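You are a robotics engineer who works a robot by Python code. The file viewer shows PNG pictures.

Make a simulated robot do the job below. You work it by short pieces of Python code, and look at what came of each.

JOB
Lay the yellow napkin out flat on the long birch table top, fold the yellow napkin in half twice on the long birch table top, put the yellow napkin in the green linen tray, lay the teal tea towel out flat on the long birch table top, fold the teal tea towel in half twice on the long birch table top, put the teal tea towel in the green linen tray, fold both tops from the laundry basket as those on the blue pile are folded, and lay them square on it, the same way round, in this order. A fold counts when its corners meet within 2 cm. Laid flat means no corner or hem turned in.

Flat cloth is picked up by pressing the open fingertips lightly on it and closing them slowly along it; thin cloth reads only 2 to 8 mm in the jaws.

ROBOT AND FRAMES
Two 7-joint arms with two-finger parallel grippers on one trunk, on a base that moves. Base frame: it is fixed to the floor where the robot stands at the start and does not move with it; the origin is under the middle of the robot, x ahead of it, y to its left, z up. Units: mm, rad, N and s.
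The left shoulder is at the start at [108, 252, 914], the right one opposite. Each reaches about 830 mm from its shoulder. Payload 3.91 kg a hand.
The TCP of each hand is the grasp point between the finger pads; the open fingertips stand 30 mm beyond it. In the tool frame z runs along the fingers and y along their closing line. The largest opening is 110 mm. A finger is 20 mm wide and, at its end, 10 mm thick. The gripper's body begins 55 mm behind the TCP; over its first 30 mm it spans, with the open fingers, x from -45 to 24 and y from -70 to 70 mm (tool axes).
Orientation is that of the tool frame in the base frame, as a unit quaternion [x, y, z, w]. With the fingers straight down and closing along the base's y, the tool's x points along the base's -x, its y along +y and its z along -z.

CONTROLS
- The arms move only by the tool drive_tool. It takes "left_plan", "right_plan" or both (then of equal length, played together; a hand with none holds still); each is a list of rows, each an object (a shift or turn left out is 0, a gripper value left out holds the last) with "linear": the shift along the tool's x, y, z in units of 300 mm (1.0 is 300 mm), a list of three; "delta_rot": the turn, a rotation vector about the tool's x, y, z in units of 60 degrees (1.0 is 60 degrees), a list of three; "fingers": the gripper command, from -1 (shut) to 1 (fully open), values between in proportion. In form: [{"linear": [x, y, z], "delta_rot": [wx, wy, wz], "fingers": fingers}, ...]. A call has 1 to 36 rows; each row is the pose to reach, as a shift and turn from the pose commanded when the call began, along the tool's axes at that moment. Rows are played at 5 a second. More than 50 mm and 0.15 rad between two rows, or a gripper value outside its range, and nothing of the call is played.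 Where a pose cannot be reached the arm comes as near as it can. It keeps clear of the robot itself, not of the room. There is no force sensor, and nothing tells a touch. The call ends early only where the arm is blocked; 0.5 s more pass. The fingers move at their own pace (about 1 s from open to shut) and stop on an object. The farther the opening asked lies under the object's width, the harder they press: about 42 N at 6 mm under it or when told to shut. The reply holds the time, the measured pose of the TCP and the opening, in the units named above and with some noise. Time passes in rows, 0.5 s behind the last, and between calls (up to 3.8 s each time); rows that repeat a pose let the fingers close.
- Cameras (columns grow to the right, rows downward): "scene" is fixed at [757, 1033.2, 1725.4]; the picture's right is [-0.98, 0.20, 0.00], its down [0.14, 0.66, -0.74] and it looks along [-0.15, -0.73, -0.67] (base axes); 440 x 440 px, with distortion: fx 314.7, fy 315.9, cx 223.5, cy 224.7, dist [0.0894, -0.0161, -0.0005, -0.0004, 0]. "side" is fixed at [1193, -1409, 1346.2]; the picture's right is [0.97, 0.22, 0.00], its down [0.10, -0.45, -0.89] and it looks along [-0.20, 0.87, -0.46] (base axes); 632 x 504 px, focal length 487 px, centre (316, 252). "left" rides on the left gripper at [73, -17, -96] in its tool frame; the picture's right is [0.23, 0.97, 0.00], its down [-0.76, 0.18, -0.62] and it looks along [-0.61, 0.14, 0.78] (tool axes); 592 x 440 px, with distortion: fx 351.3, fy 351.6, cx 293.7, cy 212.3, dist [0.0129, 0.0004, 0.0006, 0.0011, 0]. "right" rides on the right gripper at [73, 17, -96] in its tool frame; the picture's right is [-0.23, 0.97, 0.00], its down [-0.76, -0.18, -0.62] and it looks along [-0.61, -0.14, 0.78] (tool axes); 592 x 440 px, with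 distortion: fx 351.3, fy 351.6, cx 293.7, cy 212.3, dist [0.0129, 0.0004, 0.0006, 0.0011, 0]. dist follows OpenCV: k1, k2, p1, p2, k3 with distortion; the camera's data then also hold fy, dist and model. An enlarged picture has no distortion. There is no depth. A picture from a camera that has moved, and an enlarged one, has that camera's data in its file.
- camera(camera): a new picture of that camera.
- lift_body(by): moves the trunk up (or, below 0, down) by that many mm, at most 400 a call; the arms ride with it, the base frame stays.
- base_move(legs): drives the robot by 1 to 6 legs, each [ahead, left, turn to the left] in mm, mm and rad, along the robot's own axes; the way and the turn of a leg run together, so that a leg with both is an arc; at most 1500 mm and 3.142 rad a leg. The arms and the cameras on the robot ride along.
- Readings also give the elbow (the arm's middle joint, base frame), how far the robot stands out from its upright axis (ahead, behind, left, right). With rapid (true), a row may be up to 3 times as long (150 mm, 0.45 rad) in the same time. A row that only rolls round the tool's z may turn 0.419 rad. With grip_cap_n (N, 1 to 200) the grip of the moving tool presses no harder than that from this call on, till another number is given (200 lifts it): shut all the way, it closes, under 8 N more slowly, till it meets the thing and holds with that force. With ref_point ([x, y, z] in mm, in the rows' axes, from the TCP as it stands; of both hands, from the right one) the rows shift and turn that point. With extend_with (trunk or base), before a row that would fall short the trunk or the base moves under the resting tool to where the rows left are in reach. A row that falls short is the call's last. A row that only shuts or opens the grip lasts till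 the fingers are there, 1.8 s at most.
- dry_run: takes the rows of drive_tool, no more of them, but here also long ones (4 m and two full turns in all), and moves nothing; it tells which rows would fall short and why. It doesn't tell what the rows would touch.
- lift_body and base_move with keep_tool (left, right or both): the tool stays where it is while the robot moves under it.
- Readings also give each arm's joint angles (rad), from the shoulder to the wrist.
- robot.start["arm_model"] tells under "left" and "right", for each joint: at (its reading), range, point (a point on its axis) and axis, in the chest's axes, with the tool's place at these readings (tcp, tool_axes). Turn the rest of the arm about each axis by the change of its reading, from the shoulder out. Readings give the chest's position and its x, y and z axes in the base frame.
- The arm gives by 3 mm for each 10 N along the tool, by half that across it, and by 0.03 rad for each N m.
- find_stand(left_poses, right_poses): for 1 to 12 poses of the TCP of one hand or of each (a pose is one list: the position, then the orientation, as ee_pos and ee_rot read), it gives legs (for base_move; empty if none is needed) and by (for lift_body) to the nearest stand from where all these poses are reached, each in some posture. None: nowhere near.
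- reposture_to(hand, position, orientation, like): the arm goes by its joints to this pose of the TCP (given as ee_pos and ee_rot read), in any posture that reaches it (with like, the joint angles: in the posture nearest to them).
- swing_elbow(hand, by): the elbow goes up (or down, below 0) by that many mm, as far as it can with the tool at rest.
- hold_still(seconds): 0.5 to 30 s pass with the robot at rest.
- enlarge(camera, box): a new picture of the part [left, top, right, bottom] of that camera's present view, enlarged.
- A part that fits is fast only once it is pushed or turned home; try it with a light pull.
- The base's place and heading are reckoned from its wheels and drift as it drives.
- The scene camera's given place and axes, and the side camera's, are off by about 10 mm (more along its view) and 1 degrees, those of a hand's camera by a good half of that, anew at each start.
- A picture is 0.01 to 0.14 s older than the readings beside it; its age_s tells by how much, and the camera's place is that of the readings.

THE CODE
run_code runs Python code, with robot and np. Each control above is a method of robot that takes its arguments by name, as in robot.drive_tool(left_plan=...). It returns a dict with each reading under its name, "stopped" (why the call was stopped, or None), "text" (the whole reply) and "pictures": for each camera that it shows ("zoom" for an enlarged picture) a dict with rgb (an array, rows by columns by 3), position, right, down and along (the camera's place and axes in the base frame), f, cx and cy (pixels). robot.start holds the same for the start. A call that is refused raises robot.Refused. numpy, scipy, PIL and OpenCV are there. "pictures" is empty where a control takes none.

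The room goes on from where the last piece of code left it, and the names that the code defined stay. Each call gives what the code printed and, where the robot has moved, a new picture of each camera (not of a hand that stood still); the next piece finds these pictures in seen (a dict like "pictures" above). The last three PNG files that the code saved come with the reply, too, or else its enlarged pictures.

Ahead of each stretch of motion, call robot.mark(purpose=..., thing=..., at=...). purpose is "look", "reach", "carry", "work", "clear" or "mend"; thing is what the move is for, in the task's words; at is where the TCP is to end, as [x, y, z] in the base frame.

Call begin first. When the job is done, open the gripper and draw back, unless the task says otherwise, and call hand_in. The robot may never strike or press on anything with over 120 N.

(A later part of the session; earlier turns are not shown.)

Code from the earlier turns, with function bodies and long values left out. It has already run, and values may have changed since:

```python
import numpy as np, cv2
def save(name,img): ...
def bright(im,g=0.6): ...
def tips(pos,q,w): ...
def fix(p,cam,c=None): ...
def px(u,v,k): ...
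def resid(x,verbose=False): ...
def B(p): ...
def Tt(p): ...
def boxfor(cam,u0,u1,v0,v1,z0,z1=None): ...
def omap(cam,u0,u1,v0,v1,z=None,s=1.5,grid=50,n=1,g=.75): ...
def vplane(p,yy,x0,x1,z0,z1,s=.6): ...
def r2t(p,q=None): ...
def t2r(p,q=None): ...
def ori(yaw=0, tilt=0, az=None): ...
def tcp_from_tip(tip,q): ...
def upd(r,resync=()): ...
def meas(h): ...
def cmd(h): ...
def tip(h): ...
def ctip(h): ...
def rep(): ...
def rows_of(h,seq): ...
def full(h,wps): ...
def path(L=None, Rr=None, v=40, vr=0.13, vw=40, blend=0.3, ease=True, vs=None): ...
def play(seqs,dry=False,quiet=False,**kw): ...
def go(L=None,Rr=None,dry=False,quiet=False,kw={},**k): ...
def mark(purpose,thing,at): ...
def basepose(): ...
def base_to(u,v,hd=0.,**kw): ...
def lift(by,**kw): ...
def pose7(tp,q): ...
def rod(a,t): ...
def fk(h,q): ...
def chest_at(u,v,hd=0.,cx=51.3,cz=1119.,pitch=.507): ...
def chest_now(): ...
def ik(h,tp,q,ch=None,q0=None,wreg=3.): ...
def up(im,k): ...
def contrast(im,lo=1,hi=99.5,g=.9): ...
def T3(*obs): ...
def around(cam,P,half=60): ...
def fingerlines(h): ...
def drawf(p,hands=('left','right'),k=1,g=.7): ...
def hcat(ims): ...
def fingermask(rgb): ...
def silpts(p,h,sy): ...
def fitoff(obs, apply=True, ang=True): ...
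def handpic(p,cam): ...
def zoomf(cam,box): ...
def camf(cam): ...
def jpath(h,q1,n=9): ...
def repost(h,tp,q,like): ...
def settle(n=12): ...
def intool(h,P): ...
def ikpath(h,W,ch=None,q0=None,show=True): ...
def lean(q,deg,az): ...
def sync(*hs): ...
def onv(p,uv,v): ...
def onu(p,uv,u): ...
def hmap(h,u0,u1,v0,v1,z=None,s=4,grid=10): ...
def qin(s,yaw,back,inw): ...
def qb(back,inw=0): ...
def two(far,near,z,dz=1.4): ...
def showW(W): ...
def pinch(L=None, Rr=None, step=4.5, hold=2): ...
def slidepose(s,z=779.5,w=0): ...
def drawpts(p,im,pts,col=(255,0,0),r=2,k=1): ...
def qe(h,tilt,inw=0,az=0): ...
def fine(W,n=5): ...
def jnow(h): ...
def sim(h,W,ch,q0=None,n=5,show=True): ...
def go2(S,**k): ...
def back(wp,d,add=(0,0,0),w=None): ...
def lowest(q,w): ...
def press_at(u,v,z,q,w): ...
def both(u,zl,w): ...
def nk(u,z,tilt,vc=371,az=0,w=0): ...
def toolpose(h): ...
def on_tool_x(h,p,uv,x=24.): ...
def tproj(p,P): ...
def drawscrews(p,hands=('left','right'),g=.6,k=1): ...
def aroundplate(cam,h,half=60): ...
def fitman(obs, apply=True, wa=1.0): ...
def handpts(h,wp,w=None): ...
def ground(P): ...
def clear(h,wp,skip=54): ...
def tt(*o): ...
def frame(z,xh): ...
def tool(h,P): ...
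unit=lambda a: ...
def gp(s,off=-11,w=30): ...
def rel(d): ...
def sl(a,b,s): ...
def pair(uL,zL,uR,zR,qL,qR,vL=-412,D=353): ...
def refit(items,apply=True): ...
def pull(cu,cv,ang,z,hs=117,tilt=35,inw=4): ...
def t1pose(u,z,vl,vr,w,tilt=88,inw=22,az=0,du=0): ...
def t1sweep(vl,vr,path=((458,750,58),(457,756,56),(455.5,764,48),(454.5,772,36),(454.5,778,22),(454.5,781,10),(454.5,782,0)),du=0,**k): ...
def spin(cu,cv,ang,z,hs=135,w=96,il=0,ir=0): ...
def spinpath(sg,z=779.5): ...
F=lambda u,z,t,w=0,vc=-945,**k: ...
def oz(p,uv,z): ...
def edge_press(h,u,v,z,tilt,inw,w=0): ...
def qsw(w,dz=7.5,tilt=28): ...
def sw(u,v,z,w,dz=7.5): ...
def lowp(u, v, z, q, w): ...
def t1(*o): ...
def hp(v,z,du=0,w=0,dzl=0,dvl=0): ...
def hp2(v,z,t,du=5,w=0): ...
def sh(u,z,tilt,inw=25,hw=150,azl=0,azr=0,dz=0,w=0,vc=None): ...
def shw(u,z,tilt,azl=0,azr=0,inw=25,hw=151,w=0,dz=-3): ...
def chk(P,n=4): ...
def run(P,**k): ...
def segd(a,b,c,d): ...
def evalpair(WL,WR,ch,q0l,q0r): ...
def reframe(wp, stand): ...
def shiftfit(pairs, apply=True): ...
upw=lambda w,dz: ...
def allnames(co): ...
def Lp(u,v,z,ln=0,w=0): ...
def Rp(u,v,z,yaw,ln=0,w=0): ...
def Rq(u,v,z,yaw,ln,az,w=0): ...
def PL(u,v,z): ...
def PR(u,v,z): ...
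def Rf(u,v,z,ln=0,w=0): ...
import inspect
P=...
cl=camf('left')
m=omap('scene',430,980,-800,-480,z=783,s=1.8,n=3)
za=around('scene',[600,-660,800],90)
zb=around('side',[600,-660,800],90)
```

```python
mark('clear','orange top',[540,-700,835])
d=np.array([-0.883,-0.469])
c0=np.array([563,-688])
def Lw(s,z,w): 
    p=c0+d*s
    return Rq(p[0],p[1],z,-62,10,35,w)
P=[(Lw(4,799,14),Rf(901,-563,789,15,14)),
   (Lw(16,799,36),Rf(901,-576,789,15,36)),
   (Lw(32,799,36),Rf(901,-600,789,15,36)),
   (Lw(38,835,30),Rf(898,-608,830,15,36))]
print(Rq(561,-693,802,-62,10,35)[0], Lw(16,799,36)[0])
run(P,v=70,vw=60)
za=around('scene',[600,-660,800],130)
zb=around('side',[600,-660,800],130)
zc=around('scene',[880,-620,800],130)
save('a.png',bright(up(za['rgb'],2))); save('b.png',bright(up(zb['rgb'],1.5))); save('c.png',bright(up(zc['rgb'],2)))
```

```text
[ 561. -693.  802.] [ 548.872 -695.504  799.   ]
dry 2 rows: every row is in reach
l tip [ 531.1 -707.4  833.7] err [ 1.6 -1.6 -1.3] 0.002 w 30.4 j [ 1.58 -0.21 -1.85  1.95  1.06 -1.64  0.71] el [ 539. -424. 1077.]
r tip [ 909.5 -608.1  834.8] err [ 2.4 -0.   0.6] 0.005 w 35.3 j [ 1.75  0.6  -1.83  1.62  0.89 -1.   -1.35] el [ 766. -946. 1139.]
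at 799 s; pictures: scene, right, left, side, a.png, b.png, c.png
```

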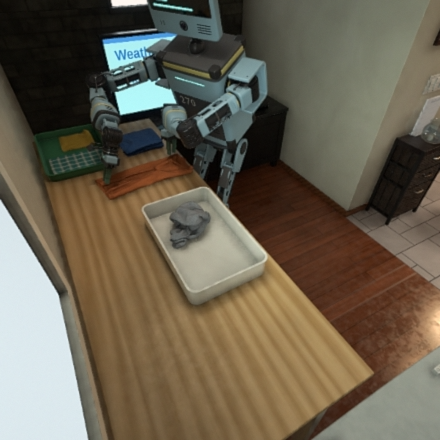

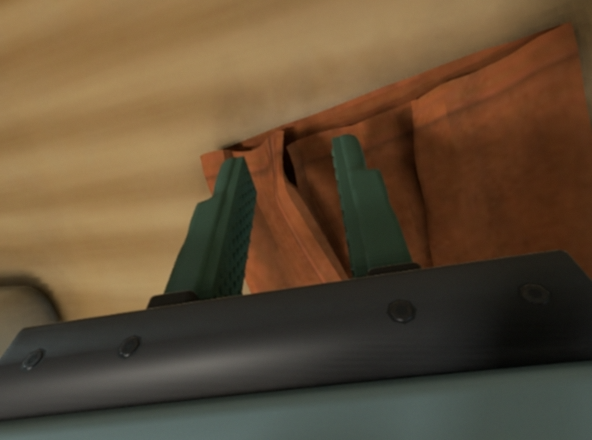

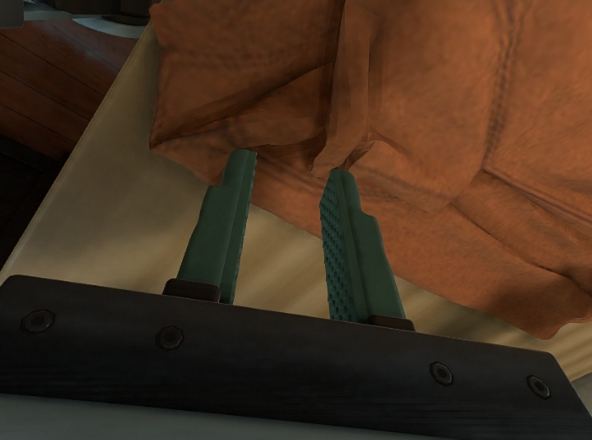

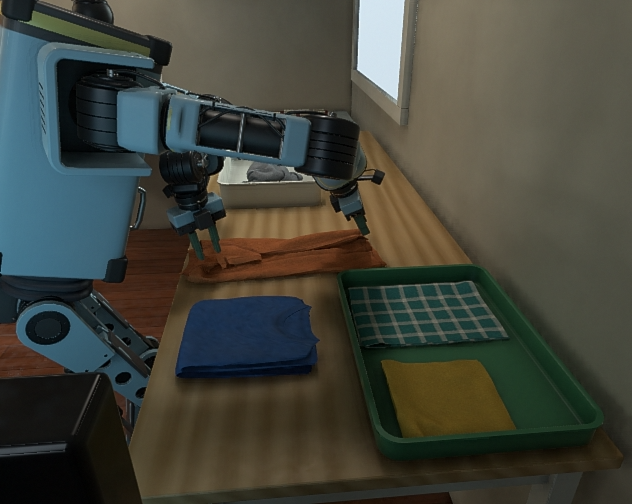

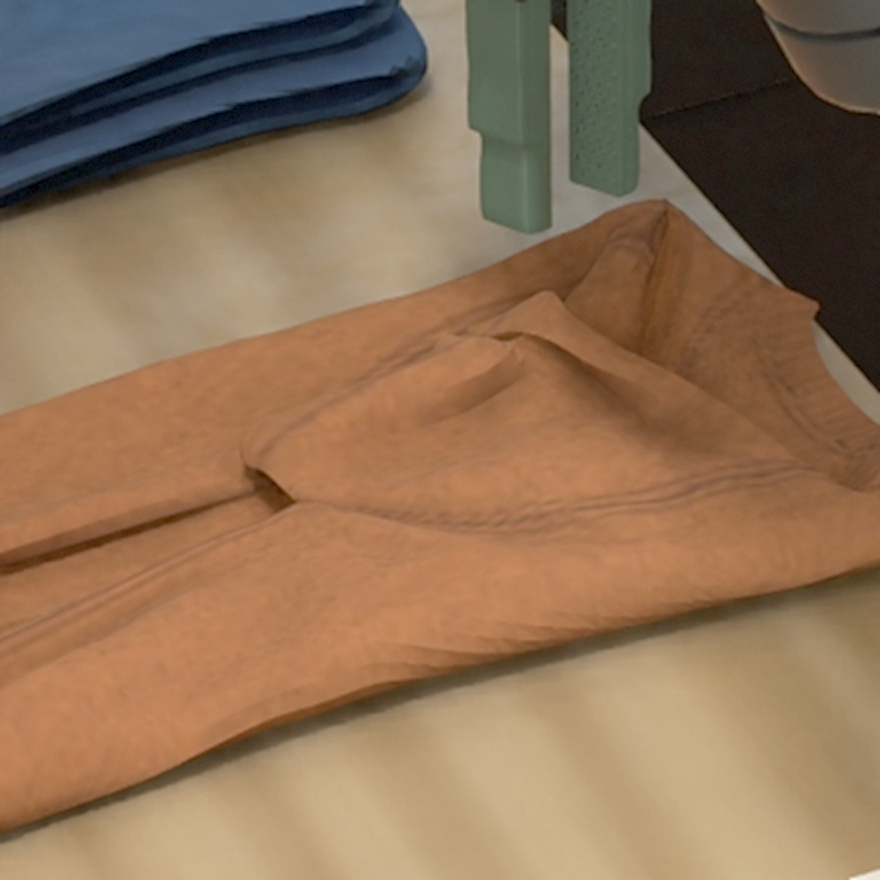

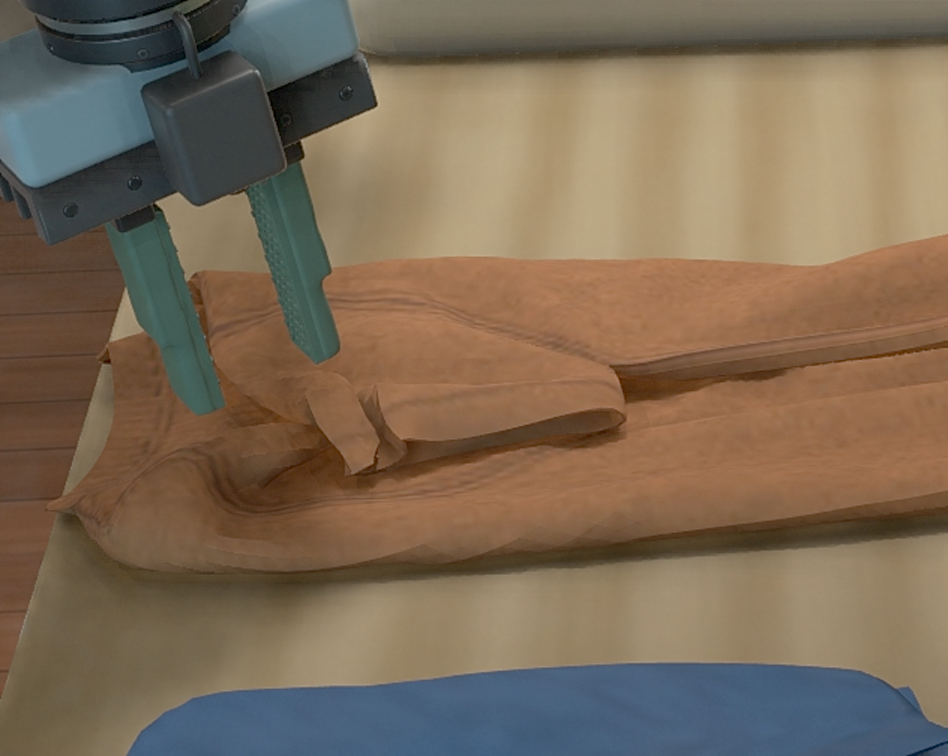

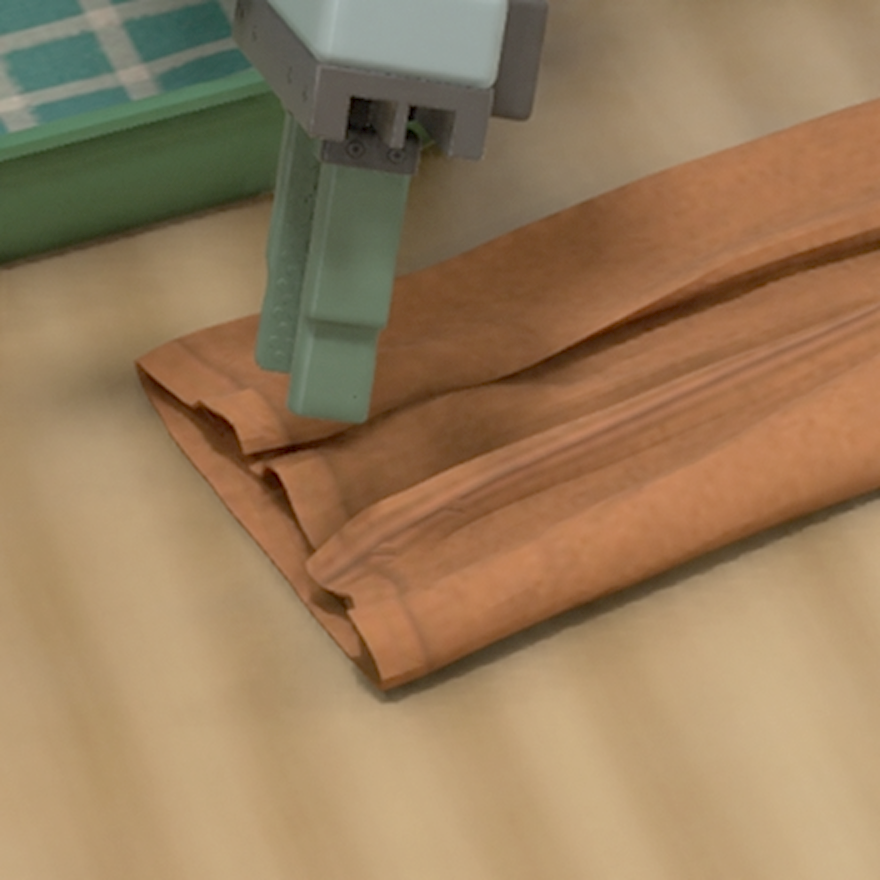

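```python
m=omap('scene',430,980,-800,-480,z=784,s=1.8,n=3)
m2=omap('side',430,980,-800,-480,z=784,s=1.8,n=3)
save('a.png',hcat([m,m2]))
print(t1pose(454,783,-590,-710,0)); print(t1sweep(-590,-710))
print(pull(600,-650,0,781.5,60,20,10) if True else '')
print(basepose())
```

```text
(((454, -590, 783), Rotation.from_matrix(array([[ 3.74378393e-01,  3.48994967e-02,  9.26619039e-01],
                            [ 9.27183855e-01,  2.22044605e-16, -3.74606593e-01],
                            [-1.30735816e-02,  9.99390827e-01, -3.23582499e-02]])), 0), ((454, -710, 783), Rotation.from_matrix(array([[ 3.74378393e-01, -3.48994967e-02,  9.26619039e-01],
                            [-9.27183855e-01,  2.22044605e-16,  3.74606593e-01],
                            [-1.30735816e-02, -9.99390827e-01, -3.23582499e-02]])), 0))
[(((458, -590, 779.0), Rotation.from_matrix(array([[ 3.74378393e-01,  3.48994967e-02,  9.26619039e-01],
                            [ 9.27183855e-01,  2.22044605e-16, -3.74606593e-01],
                            [-1.30735816e-02,  9.99390827e-01, -3.23582499e-02]])), 58), ((458, -710, 779.0), Rotation.from_matrix(array([[ 3.74378393e-01, -3.48994967e-02,  9.26619039e-01],
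                            [-9.27183855e-01,  2.22044605e-16,  3.74606593e-01],
                            [-1.30735816e-02, -9.99390827e-01, -3.23582499e-02]])), 58)), (((457, -590, 784.0), Rotation.from_matrix(array([[ 3.74378393e-01,  3.48994967e-02,  9.26619039e-01],
                            [ 9.27183855e-01,  2.22044605e-16, -3.74606593e-01],
                            [-1.30735816e-02,  9.99390827e-01, -3.23582499e-02]])), 56), ((457, -710, 784.0), Rotation.from_matrix(array([[ 3.74378393e-01, -3.48994967e-02,  9.26619039e-01],
                            [-9.27183855e-01,  2.22044605e-16,  3.74606593e-01],
                            [-1.30735816e-02, -9.99390827e-01, -3.23582499e-02]])), 56)), (((455.5, -590, 788.0), Rotation.from_matrix(array([[ 3.74378393e-01,  3.48994967e-02,  9.26619039e-01],
                            [ 9.27183855e-01,  2.22044605e-16, -3.74606593e-01],
                            [-1.30735816e-02,  9.99390827e-01, -3.23582499e-02]])), 48), ((455.5, -710, 788.0), Rotation.from_matrix(array([[ 3.74378393e-01, -3.48994967e-02,  9.26619039e-01],
                            [-9.27183855e-01,  2.22044605e-16,  3.74606593e-01],
                            [-1.30735816e-02, -9.99390827e-01, -3.23582499e-02]])), 48)), (((454.5, -590, 790.0), Rotation.from_matrix(array([[ 3.74378393e-01,  3.48994967e-02,  9.26619039e-01],
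                            [ 9.27183855e-01,  2.22044605e-16, -3.74606593e-01],
                            [-1.30735816e-02,  9.99390827e-01, -3.23582499e-02]])), 36), ((454.5, -710, 790.0), Rotation.from_matrix(array([[ 3.74378393e-01, -3.48994967e-02,  9.26619039e-01],
                            [-9.27183855e-01,  2.22044605e-16,  3.74606593e-01],
                            [-1.30735816e-02, -9.99390827e-01, -3.23582499e-02]])), 36)), (((454.5, -590, 789.0), Rotation.from_matrix(array([[ 3.74378393e-01,  3.48994967e-02,  9.26619039e-01],
                            [ 9.27183855e-01,  2.22044605e-16, -3.74606593e-01],
                            [-1.30735816e-02,  9.99390827e-01, -3.23582499e-02]])), 22), ((454.5, -710, 789.0), Rotation.from_matrix(array([[ 3.74378393e-01, -3.48994967e-02,  9.26619039e-01],
                            [-9.27183855e-01,  2.22044605e-16,  3.74606593e-01],
                            [-1.30735816e-02, -9.99390827e-01, -3.23582499e-02]])), 22)), (((454.5, -590, 786.0), Rotation.from_matrix(array([[ 3.74378393e-01,  3.48994967e-02,  9.26619039e-01],
                            [ 9.27183855e-01,  2.22044605e-16, -3.74606593e-01],
                            [-1.30735816e-02,  9.99390827e-01, -3.23582499e-02]])), 10), ((454.5, -710, 786.0), Rotation.from_matrix(array([[ 3.74378393e-01, -3.48994967e-02,  9.26619039e-01],
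                            [-9.27183855e-01,  2.22044605e-16,  3.74606593e-01],
                            [-1.30735816e-02, -9.99390827e-01, -3.23582499e-02]])), 10)), (((454.5, -590, 782.0), Rotation.from_matrix(array([[ 3.74378393e-01,  3.48994967e-02,  9.26619039e-01],
                            [ 9.27183855e-01,  2.22044605e-16, -3.74606593e-01],
                            [-1.30735816e-02,  9.99390827e-01, -3.23582499e-02]])), 0), ((454.5, -710, 782.0), Rotation.from_matrix(array([[ 3.74378393e-01, -3.48994967e-02,  9.26619039e-01],
                            [-9.27183855e-01,  2.22044605e-16,  3.74606593e-01],
                            [-1.30735816e-02, -9.99390827e-01, -3.23582499e-02]])), 0))]
((array([ 608.80301446, -599.84807753,  786.55196054]), Rotation.from_matrix(array([[ 5.93911746e-02,  9.39692621e-01,  3.36824089e-01],
                            [ 9.84807753e-01,  9.71445147e-17, -1.73648178e-01],
                            [-1.63175911e-01,  3.42020143e-01, -9.25416578e-01]])), 0), (array([ 608.80301446, -700.15192247,  786.55196054]), Rotation.from_matrix(array([[ 5.93911746e-02, -9.39692621e-01,  3.36824089e-01],
                            [-9.84807753e-01,  9.71445147e-17,  1.73648178e-01],
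                            [-1.63175911e-01, -3.42020143e-01, -9.25416578e-01]])), 0))
(array([ 287.73499546, -708.59457736]), np.float64(0.4286341552616497))
at 799 s; pictures: a.png
```

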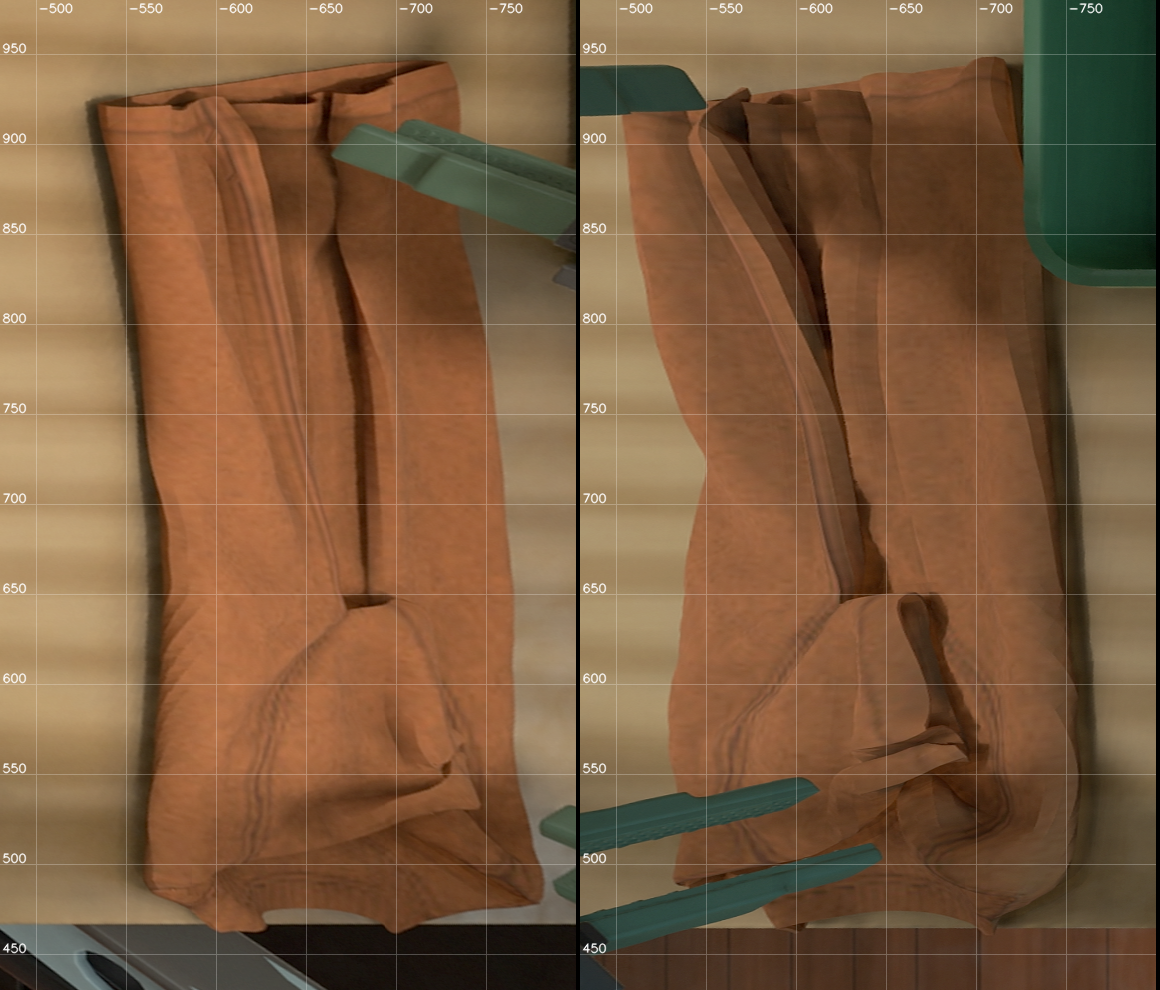

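```python
stand=(88,-657,0.0)
hv=pull(575,-658,0,875,75,35,4)
pre=(reframe(hv[0],stand),reframe(hv[1],stand))
print(pre[0][0],pre[1][0])
mid=(Rq(590,-610,875,-70,20,30,10),(np.array([850,-600,875.]),sl(toolpose('right')[1],pre[1][1],0.35) if False else Rf(880,-600,870,15)[1],15))
P=[mid,pre]
print(chk(P))
r=go(L=[p[0] for p in P],Rr=[p[1] for p in P],dry=True)
ch=chest_at(88,-657,0,26,1203,0.349)
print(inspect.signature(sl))
```

```text
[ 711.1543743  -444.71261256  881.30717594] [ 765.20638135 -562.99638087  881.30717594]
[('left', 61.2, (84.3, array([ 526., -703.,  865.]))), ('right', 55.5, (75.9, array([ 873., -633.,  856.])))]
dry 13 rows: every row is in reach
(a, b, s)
at 799 s; pictures: scene, side
```

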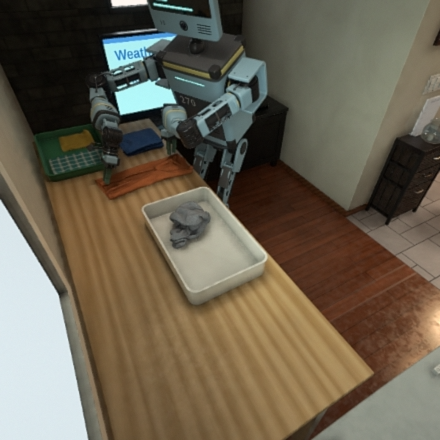

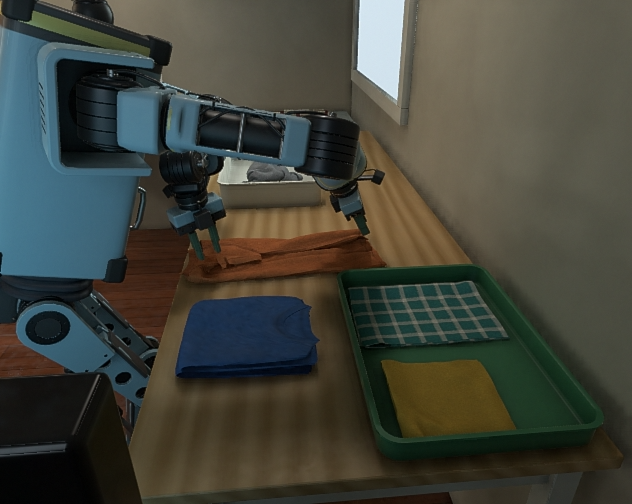

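```python
hv=pull(570,-658,0,875,84,35,4)
pre=(reframe(hv[0],stand),reframe(hv[1],stand))
mid=(Rq(590,-610,875,-70,20,30,10),Rf(875,-603,872,15,15))
mark('reach','orange top',[570,-658,875])
run([mid,pre],v=200,vr=0.7)
base_to(*stand)
print(basepose()); rep()
za=aroundplate('side','right',70); zc=aroundplate('scene','left',40)
save('a.png',bright(up(za['rgb'],2))); save('b.png',bright(up(zc['rgb'],2)))
```

```text
dry 4 rows: every row is in reach
Traceback (most recent call last):
  File "code384", line 5, in <module>
    run([mid,pre],v=200,vr=0.7)
    ~~~^^^^^^^^^^^^^^^^^^^^^^^^
  File "code340", line 14, in run
    if 'every row' in r['text']: return go(L=L,Rr=Rr,**k)
                                        ~~^^^^^^^^^^^^^^^
Refused: row 1 steps farther than a row can; nothing moved
at 799 s; pictures: scene, side
```

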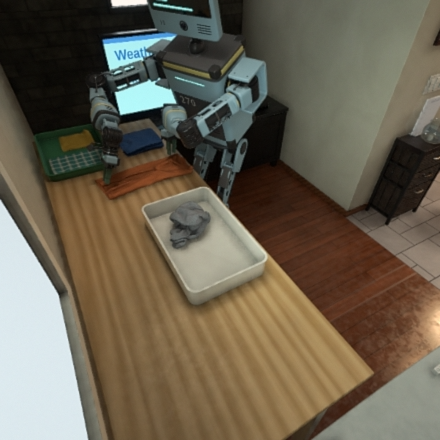

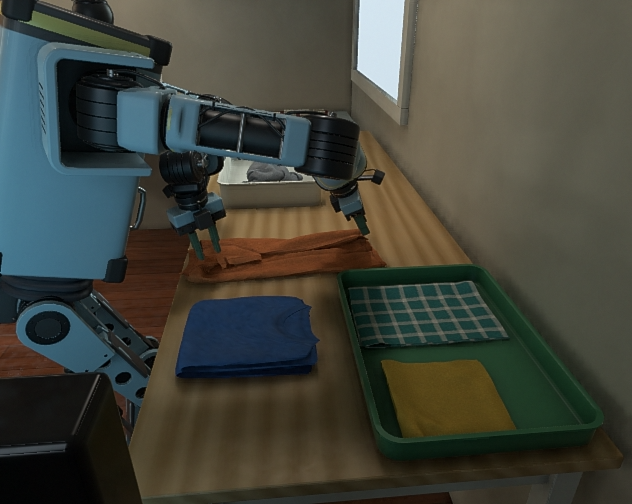

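```python
mark('reach','orange top',[570,-658,875])
run([mid,pre],v=42,vr=0.13)
base_to(*stand)
print(basepose()); rep()
za=aroundplate('side','right',70); zc=aroundplate('scene','left',40)
save('a.png',drawscrews(za,k=2)); save('b.png',drawscrews(zc,k=2))
```

```text
dry 13 rows: every row is in reach
l tip [ 706.  -439.2  881.7] err [ 3.1 -0.5  0.4] 0.003 w 0.1 j [ 1.87  0.46 -1.96  2.06  0.68 -1.27  0.26] el [ 462. -216. 1170.]
r tip [ 765.3 -573.   880.7] err [ 0.8  0.2 -0.6] 0.006 w 0.0 j [ 1.54  0.54 -1.59  2.08  0.56 -1.47  0.  ] el [ 752. -929. 1080.]
base (array([  92.53752931, -652.25463408]), np.float64(-0.007365844738350336)) None
(array([  92.53752931, -652.25463408]), np.float64(-0.007365844738350336))
l tip [ 582.7 -588.4  882. ] err [0. 0. 0.] 0.000 w 0.1 j [ 1.87  0.46 -1.96  2.06  0.68 -1.27  0.26] el [ 452. -285. 1168.]
r tip [ 578.  -734.2  880.5] err [0. 0. 0.] 0.000 w 0.0 j [ 1.54  0.54 -1.59  2.08  0.56 -1.46  0.  ] el [  418. -1051.  1083.]
at 804 s; pictures: scene, right, left, side, a.png, b.png
```

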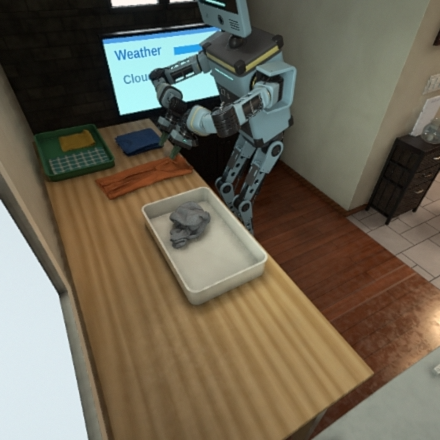

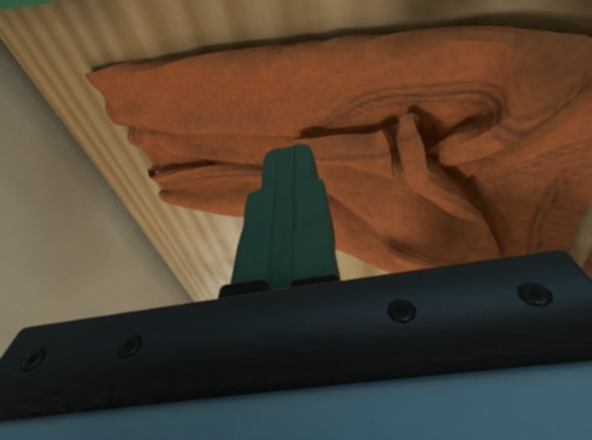

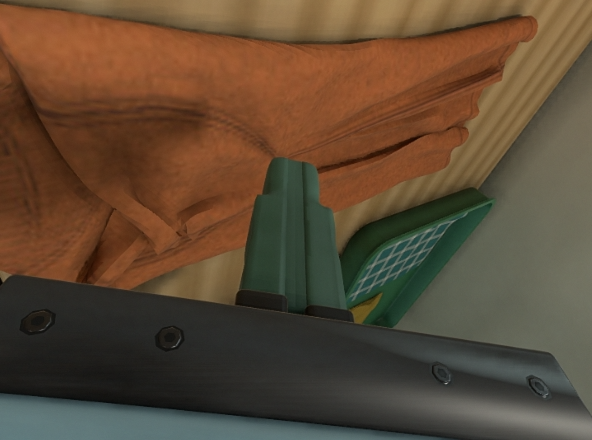

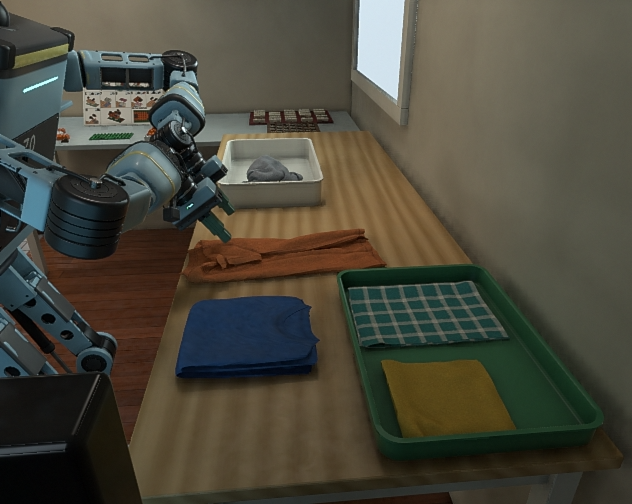

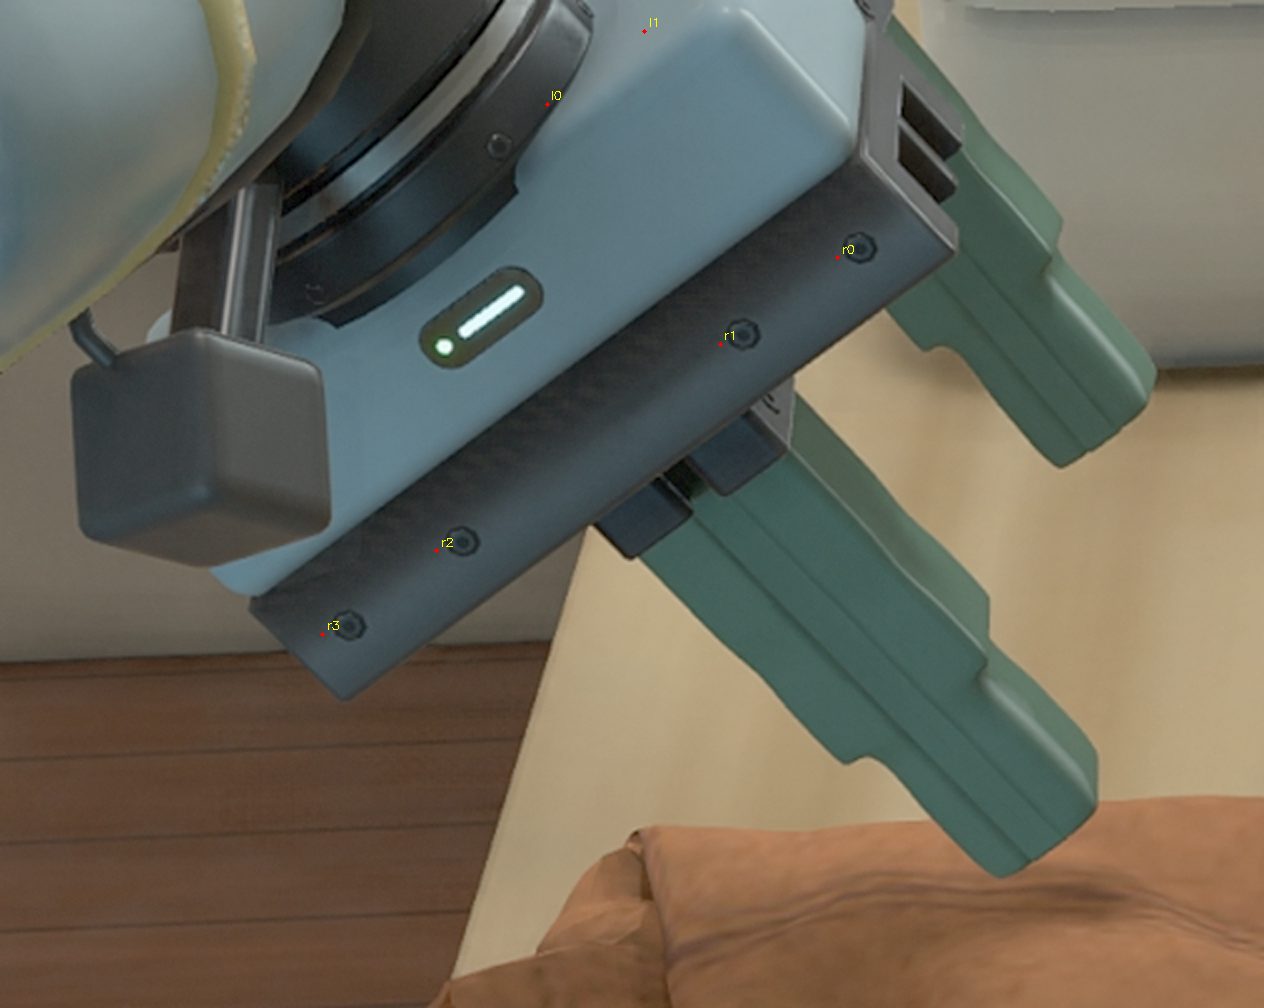

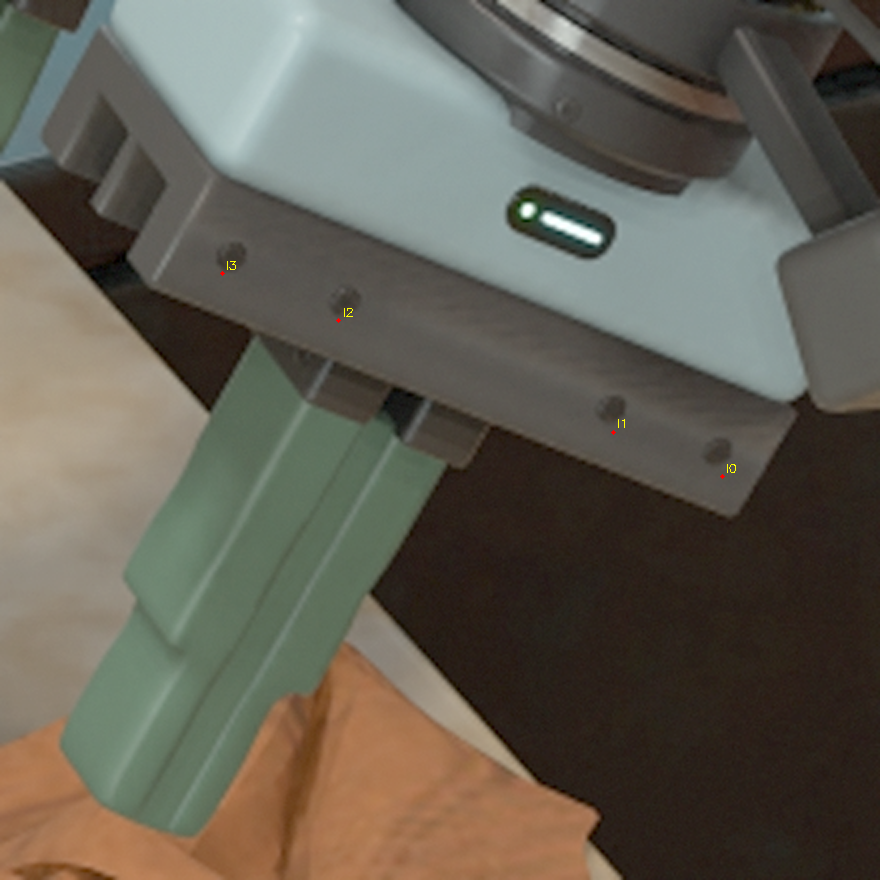

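```python
import dis
dis.dis(refit)
```

```text
1 (toolpose + NULL)
                LOAD_FAST                4 (h)
                CALL                     1
                UNPACK_SEQUENCE          2
                STORE_FAST_STORE_FAST  103 (t, q)
                LOAD_GLOBAL              2 (np)
                LOAD_ATTR                5 (array + NULL|self)
                LOAD_GLOBAL              6 (SCREW)
                LOAD_FAST                4 (h)
                BINARY_SUBSCR
                GET_ITER
                LOAD_FAST_AND_CLEAR      8 (s)
                SWAP                     2
        L2:     BUILD_LIST               0
                SWAP                     2
                GET_ITER
        L3:     FOR_ITER                32 (to L4)
                STORE_FAST               8 (s)
                LOAD_GLOBAL              9 (tproj + NULL)
                LOAD_FAST_LOAD_FAST     54 (p, t)
                LOAD_FAST                7 (q)
                LOAD_ATTR               11 (apply + NULL|self)
                LOAD_FAST                8 (s)
                CALL                     1
                BINARY_OP                0 (+)
                CALL                     2
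                LIST_APPEND              2
                JUMP_BACKWARD           34 (to L3)
        L4:     END_FOR
                POP_TOP
        L5:     SWAP                     2
                STORE_FAST               8 (s)
                CALL                     1
                STORE_FAST               9 (pr)
                LOAD_GLOBAL              2 (np)
                LOAD_ATTR                5 (array + NULL|self)
                LOAD_FAST                5 (pts)
                LOAD_GLOBAL             12 (float)
                CALL                     2
                STORE_FAST               5 (pts)

   7            LOAD_CONST               0 (None)
                STORE_FAST              10 (best)

   8            LOAD_GLOBAL             15 (range + NULL)
                LOAD_GLOBAL             17 (len + NULL)
                LOAD_FAST                9 (pr)
                CALL                     1
                CALL                     1
                GET_ITER
        L6:     FOR_ITER               155 (to L8)
                STORE_FAST              11 (i)

   9            LOAD_FAST                5 (pts)
                LOAD_CONST               1 (0)
                BINARY_SUBSCR
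                LOAD_FAST_LOAD_FAST    155 (pr, i)
                BINARY_SUBSCR
                BINARY_OP               10 (-)
                STORE_FAST              12 (sh)
                LOAD_GLOBAL              2 (np)
                LOAD_ATTR               18 (linalg)
                LOAD_ATTR               21 (norm + NULL|self)
                LOAD_FAST                5 (pts)
                LOAD_CONST               0 (None)
                LOAD_CONST               0 (None)
                BUILD_SLICE              2
                LOAD_CONST               0 (None)
                BUILD_TUPLE              2
                BINARY_SUBSCR
                LOAD_FAST_LOAD_FAST    156 (pr, sh)
                BINARY_OP                0 (+)
                LOAD_CONST               0 (None)
                BINARY_SUBSCR
                BINARY_OP               10 (-)
                LOAD_CONST               2 (2)
                LOAD_CONST               3 (('axis',))
                CALL_KW                  2
                STORE_FAST_LOAD_FAST   221 (D, D)
                LOAD_ATTR               23 (min + NULL|self)
                LOAD_CONST               4 (1)
                CALL                     1
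                LOAD_ATTR               25 (sum + NULL|self)
                CALL                     0
                LOAD_CONST               5 (0.05)
                LOAD_GLOBAL              2 (np)
                LOAD_ATTR               18 (linalg)
                LOAD_ATTR               21 (norm + NULL|self)
                LOAD_FAST               12 (sh)
                CALL                     1
                BINARY_OP                5 (*)
                BINARY_OP                0 (+)
                STORE_FAST              14 (c)

  10            LOAD_FAST               10 (best)
                POP_JUMP_IF_NONE        10 (to L7)
                LOAD_FAST_LOAD_FAST    234 (c, best)
                LOAD_CONST               1 (0)
                BINARY_SUBSCR
                COMPARE_OP              18 (bool(<))
                POP_JUMP_IF_TRUE         2 (to L7)
                JUMP_BACKWARD          136 (to L6)
        L7:     LOAD_FAST_LOAD_FAST    237 (c, D)
                LOAD_ATTR               27 (argmin + NULL|self)
                LOAD_CONST               4 (1)
                CALL                     1
                LOAD_FAST               12 (sh)
                BUILD_TUPLE              3
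                STORE_FAST              10 (best)
                JUMP_BACKWARD          157 (to L6)

   8    L8:     END_FOR
                POP_TOP

  11            LOAD_GLOBAL             29 (print + NULL)
                LOAD_FAST_LOAD_FAST     74 (h, best)
                LOAD_CONST               4 (1)
                BINARY_SUBSCR
                LOAD_GLOBAL              2 (np)
                LOAD_ATTR               31 (round + NULL|self)
                LOAD_FAST               10 (best)
                LOAD_CONST               2 (2)
                BINARY_SUBSCR
                CALL                     1
                CALL                     3
                POP_TOP

  12            LOAD_FAST                2 (obs)
                LOAD_GLOBAL             33 (zip + NULL)
                LOAD_FAST               10 (best)
                LOAD_CONST               4 (1)
                BINARY_SUBSCR
                LOAD_FAST                5 (pts)
                CALL                     2
                GET_ITER
                LOAD_FAST_AND_CLEAR     15 (j)
                LOAD_FAST_AND_CLEAR     16 (uv)
                SWAP                     3
        L9:     BUILD_LIST               0
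                SWAP                     2
                GET_ITER
       L10:     FOR_ITER                30 (to L11)
                UNPACK_SEQUENCE          2
                STORE_FAST              15 (j)
                STORE_FAST              16 (uv)
                LOAD_FAST_LOAD_FAST     52 (p, h)
                LOAD_GLOBAL              6 (SCREW)
                LOAD_FAST                4 (h)
                BINARY_SUBSCR
                LOAD_FAST               15 (j)
                BINARY_SUBSCR
                LOAD_GLOBAL             35 (tuple + NULL)
                LOAD_FAST               16 (uv)
                CALL                     1
                BUILD_TUPLE              4
                LIST_APPEND              2
                JUMP_BACKWARD           32 (to L10)
       L11:     END_FOR
                POP_TOP
       L12:     SWAP                     3
                STORE_FAST              16 (uv)
                STORE_FAST              15 (j)
                BINARY_OP               13 (+=)
                STORE_FAST               2 (obs)
                EXTENDED_ARG             1
                JUMP_BACKWARD          401 (to L1)

   4   L13:     END_FOR
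                POP_TOP

  13            LOAD_GLOBAL             37 (fitman + NULL)
                LOAD_FAST_LOAD_FAST     33 (obs, apply)
                CALL                     2
                RETURN_VALUE

  --   L14:     SWAP                     2
                POP_TOP

   5            SWAP                     2
                STORE_FAST               8 (s)
                RERAISE                  0

  --   L15:     SWAP                     2
                POP_TOP

  12            SWAP                     3
                STORE_FAST              16 (uv)
                STORE_FAST              15 (j)
                RERAISE                  0
ExceptionTable:
  L2 to L5 -> L14 [5]
  L9 to L12 -> L15 [5]
at 804 s; pictures: none, as the robot has not moved
```

```python
h2=lambda L:[(x/2-0.25,y/2-0.25) for x,y in L]
refit([(za,'right',h2([(860,247),(743,333),(462,541),(348,626)])),(zc,'left',h2([(232,255),(345,300),(611,408),(718,450)]))])
sync('left','right'); rep(); print(basepose())
```

```text
right [0 1 2 3] [11. -5.]
left [3 2 1 0] [ 5. -9.]
du,dv,da*400,dz [  1.  -11.7   9.    2. ] res [ 0.1 -0.1 -0.1  0.  -0.6  0.3 -0.8  0.3 -1.   0.2 -0.7  0.4  0.3  0.5
  0.4  0.8  2.7  2. ]
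{'d': array([ -0.16197671, -13.70887121,   0.        ]), 'a': np.float64(0.017698152014298165)} (array([  93.58471193, -663.97364145]), np.float64(0.015198152014298139))
l tip [ 582.2 -589.   882. ] err [0. 0. 0.] 0.000 w 0.1 j [ 1.87  0.46 -1.96  2.06  0.68 -1.27  0.26] el [ 445. -289. 1168.]
r tip [ 580.8 -735.   880.5] err [0. 0. 0.] 0.000 w 0.0 j [ 1.54  0.54 -1.59  2.08  0.56 -1.46  0.  ] el [  428. -1055.  1083.]
(array([  93.58471193, -663.97364145]), np.float64(0.015198152014298139))
at 804 s; pictures: none, as the robot has not moved
```

```python
mark('work','orange top',[520,-658,782])
pp=lambda u,z,ang=0: pull(u,-659,ang,z,78,35,4)
print([p[0] for p in pp(570,781.5)])
P=[pp(570,815),pp(570,795)]
run(P,v=35)
go(L=[pp(570,782)[0]],Rr=[pp(570,782)[1]],v=5)
go(L=[pp(520,782)[0]],Rr=[pp(520,782)[1]],v=10)
m=omap('scene',380,980,-800,-480,z=784,s=1.6,n=3)
m2=omap('side',380,980,-800,-480,z=784,s=1.6,n=3)
save('a.png',hcat([m,m2]))
zb=around('side',[460,-680,785],110); za=around('scene',[460,-640,785],120)
save('b.png',bright(up(za['rgb'],2))); save('c.png',bright(up(zb['rgb'],1.5)))
```

```text
[array([ 577.79141375, -590.9756405 ,  787.80717594]), array([ 577.79141375, -727.0243595 ,  787.80717594])]
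dry 4 rows: every row is in reach
l tip [ 576.2 -591.   800.2] err [-1.5 -0.1 -1.1] 0.002 w 0.1 j [ 1.71  0.41 -2.03  1.93  0.5  -1.2   0.31] el [ 440. -301. 1117.]
r tip [ 580.7 -727.1  800.5] err [ 2.9 -0.1 -0.8] 0.002 w 0.0 j [ 1.4   0.49 -1.67  1.92  0.39 -1.35  0.04] el [  413. -1043.  1040.]
l tip [ 577.6 -591.   790.4] err [-0.2  0.   2.1] 0.003 w 0.1 j [ 1.69  0.41 -2.04  1.91  0.48 -1.18  0.31] el [ 442. -301. 1108.]
r tip [ 579.4 -725.9  789.1] err [1.7 1.  0.8] 0.004 w 0.0 j [ 1.38  0.48 -1.68  1.9   0.37 -1.34  0.04] el [  412. -1040.  1038.]
l tip [ 528.8 -591.4  790.9] err [ 0.9 -0.4  2.5] 0.007 w 0.1 j [ 1.66  0.42 -2.07  2.05  0.4  -1.31  0.4 ] el [ 435. -298. 1100.]
r tip [ 530.4 -726.1  789. ] err [2.4 0.9 0.6] 0.006 w 0.0 j [ 1.34  0.49 -1.72  2.05  0.29 -1.45  0.13] el [  405. -1044.  1022.]
at 808 s; pictures: scene, right, left, side, a.png, b.png, c.png
```

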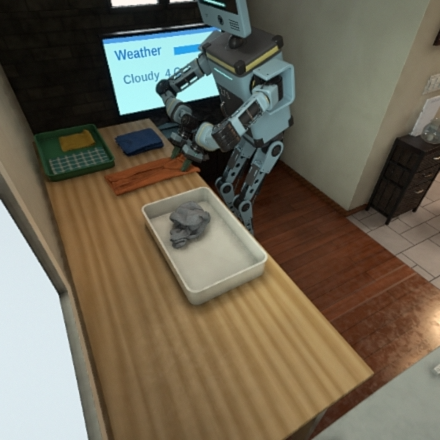

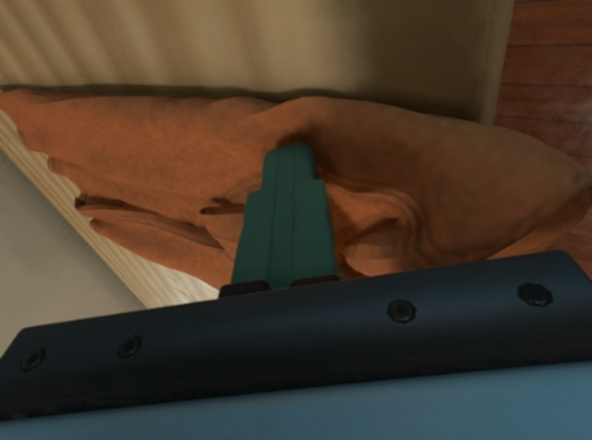

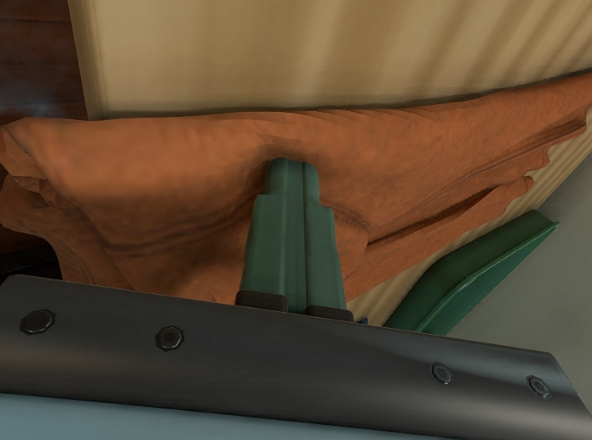

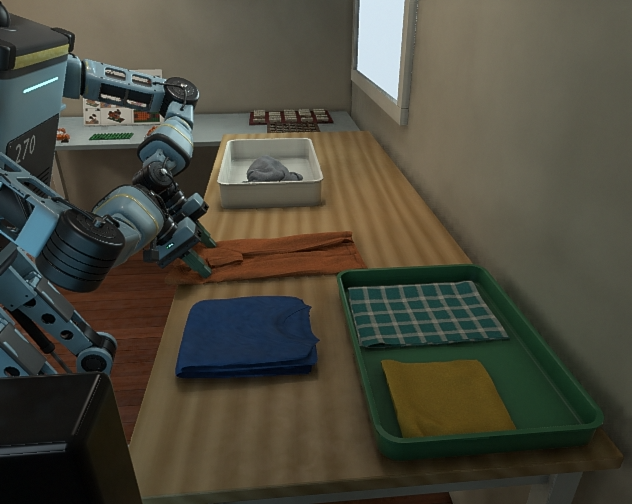

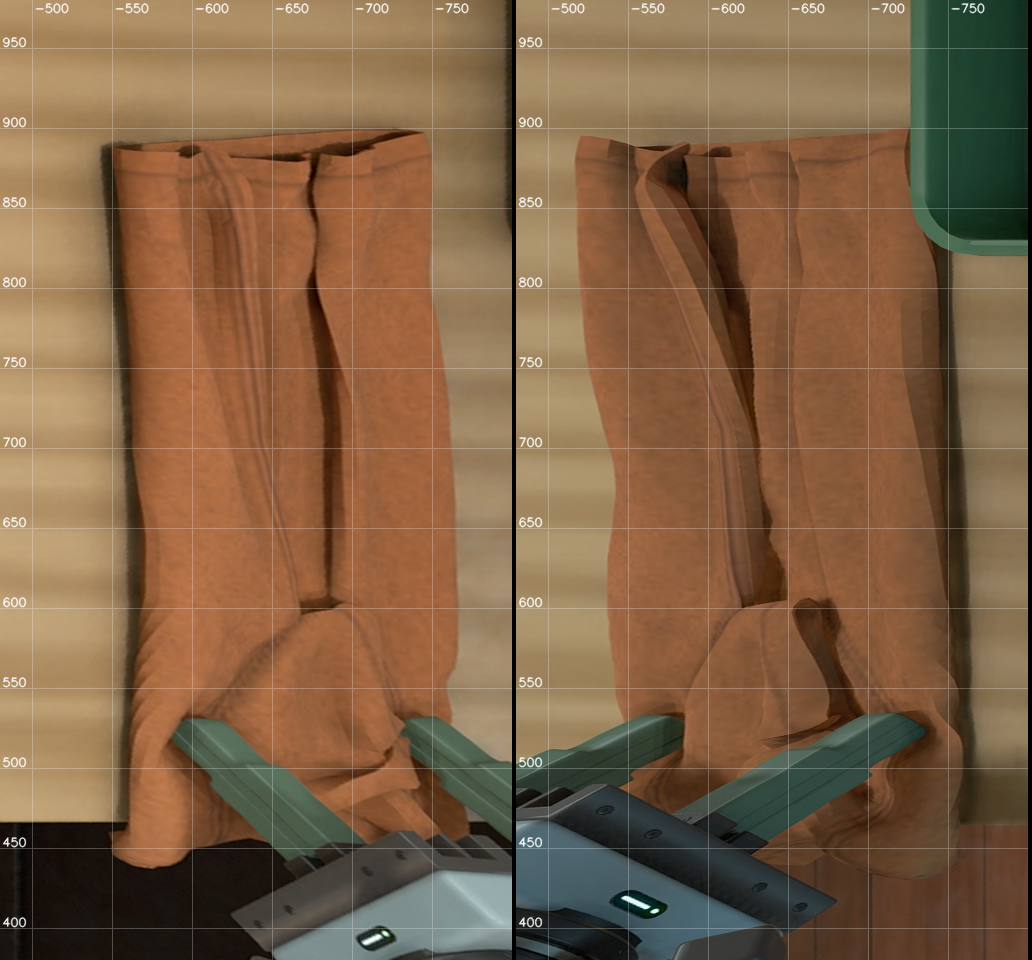

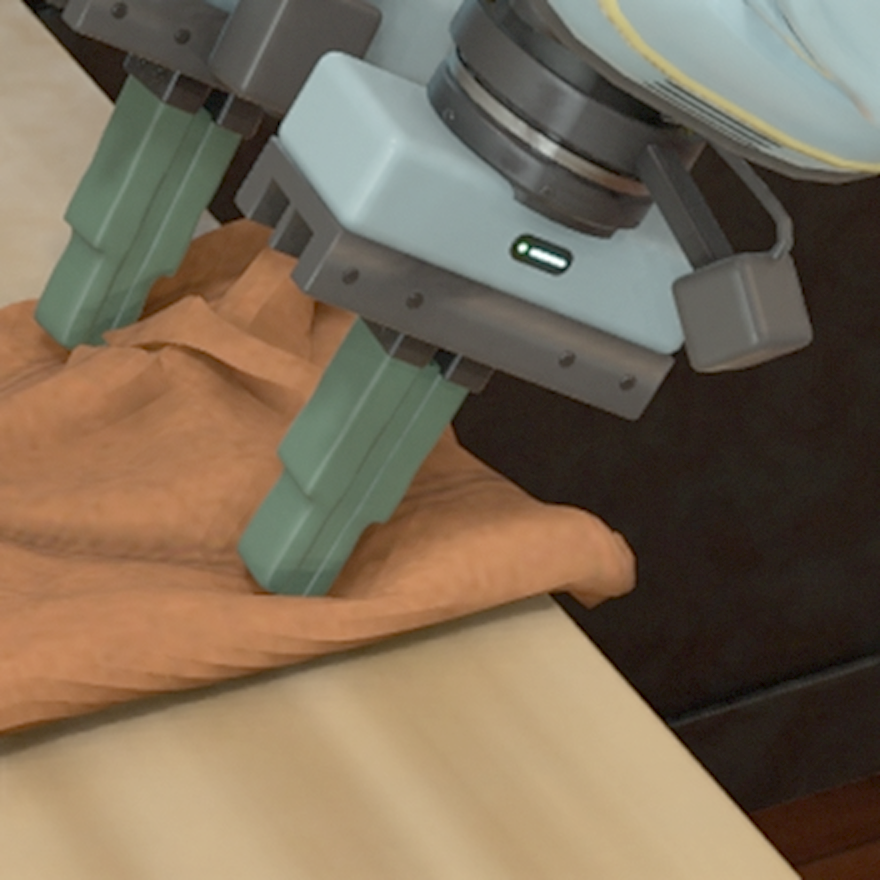

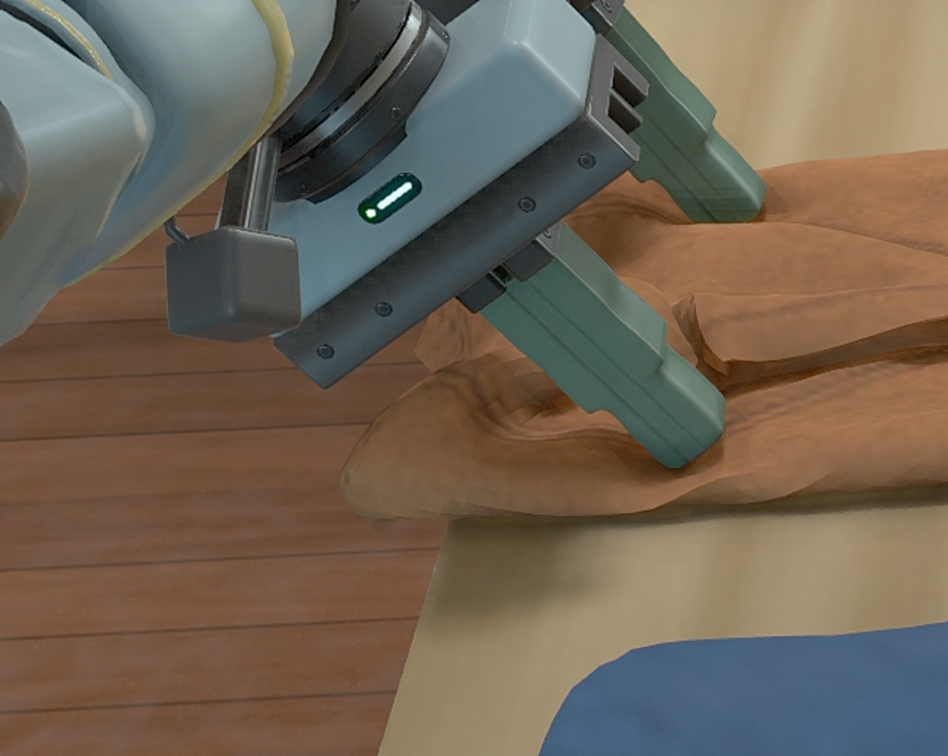

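```python
vl,vr_=-578,-733
mark('reach','orange top',[400,-656,785])
P=[pp(512,815),t1pose(480,838,vl,vr_,20,tilt=48,inw=12),t1pose(428,838,vl,vr_,48,tilt=68,inw=20),t1pose(400,812,vl,vr_,70,tilt=84),t1pose(398,788,vl,vr_,76,tilt=88)]
print(chk(P))
run(P,v=30)
zb=around('side',[450,-690,775],100); za=around('scene',[450,-640,775],120)
cl=camf('left'); cr=camf('right')
save('a.png',hcat([bright(up(za['rgb'],1.5)),bright(up(zb['rgb'],1.31))])); save('b.png',bright(up(cl['rgb'],2))); save('c.png',bright(up(cr['rgb'],2)))
```

```text
[('left', 9.9, (26.8, array([ 499., -579.,  807.]))), ('right', 9.9, (26.8, array([ 499., -739.,  807.])))]
dry 11 rows: every row is in reach
l tip [ 397.2 -577.   788.7] err [-0.8  1.   0.8] 0.004 w 75.7 j [ 0.99  0.59 -2.2   1.94 -1.29 -1.57  0.44] el [ 295. -250.  953.]
r tip [ 400.8 -731.7  787.8] err [ 2.8  1.4 -0.3] 0.005 w 76.4 j [ 0.95  0.54 -2.15  1.92 -1.27 -1.6   0.4 ] el [  301. -1066.   942.]
at 811 s; pictures: scene, right, left, side, a.png, b.png, c.png
```

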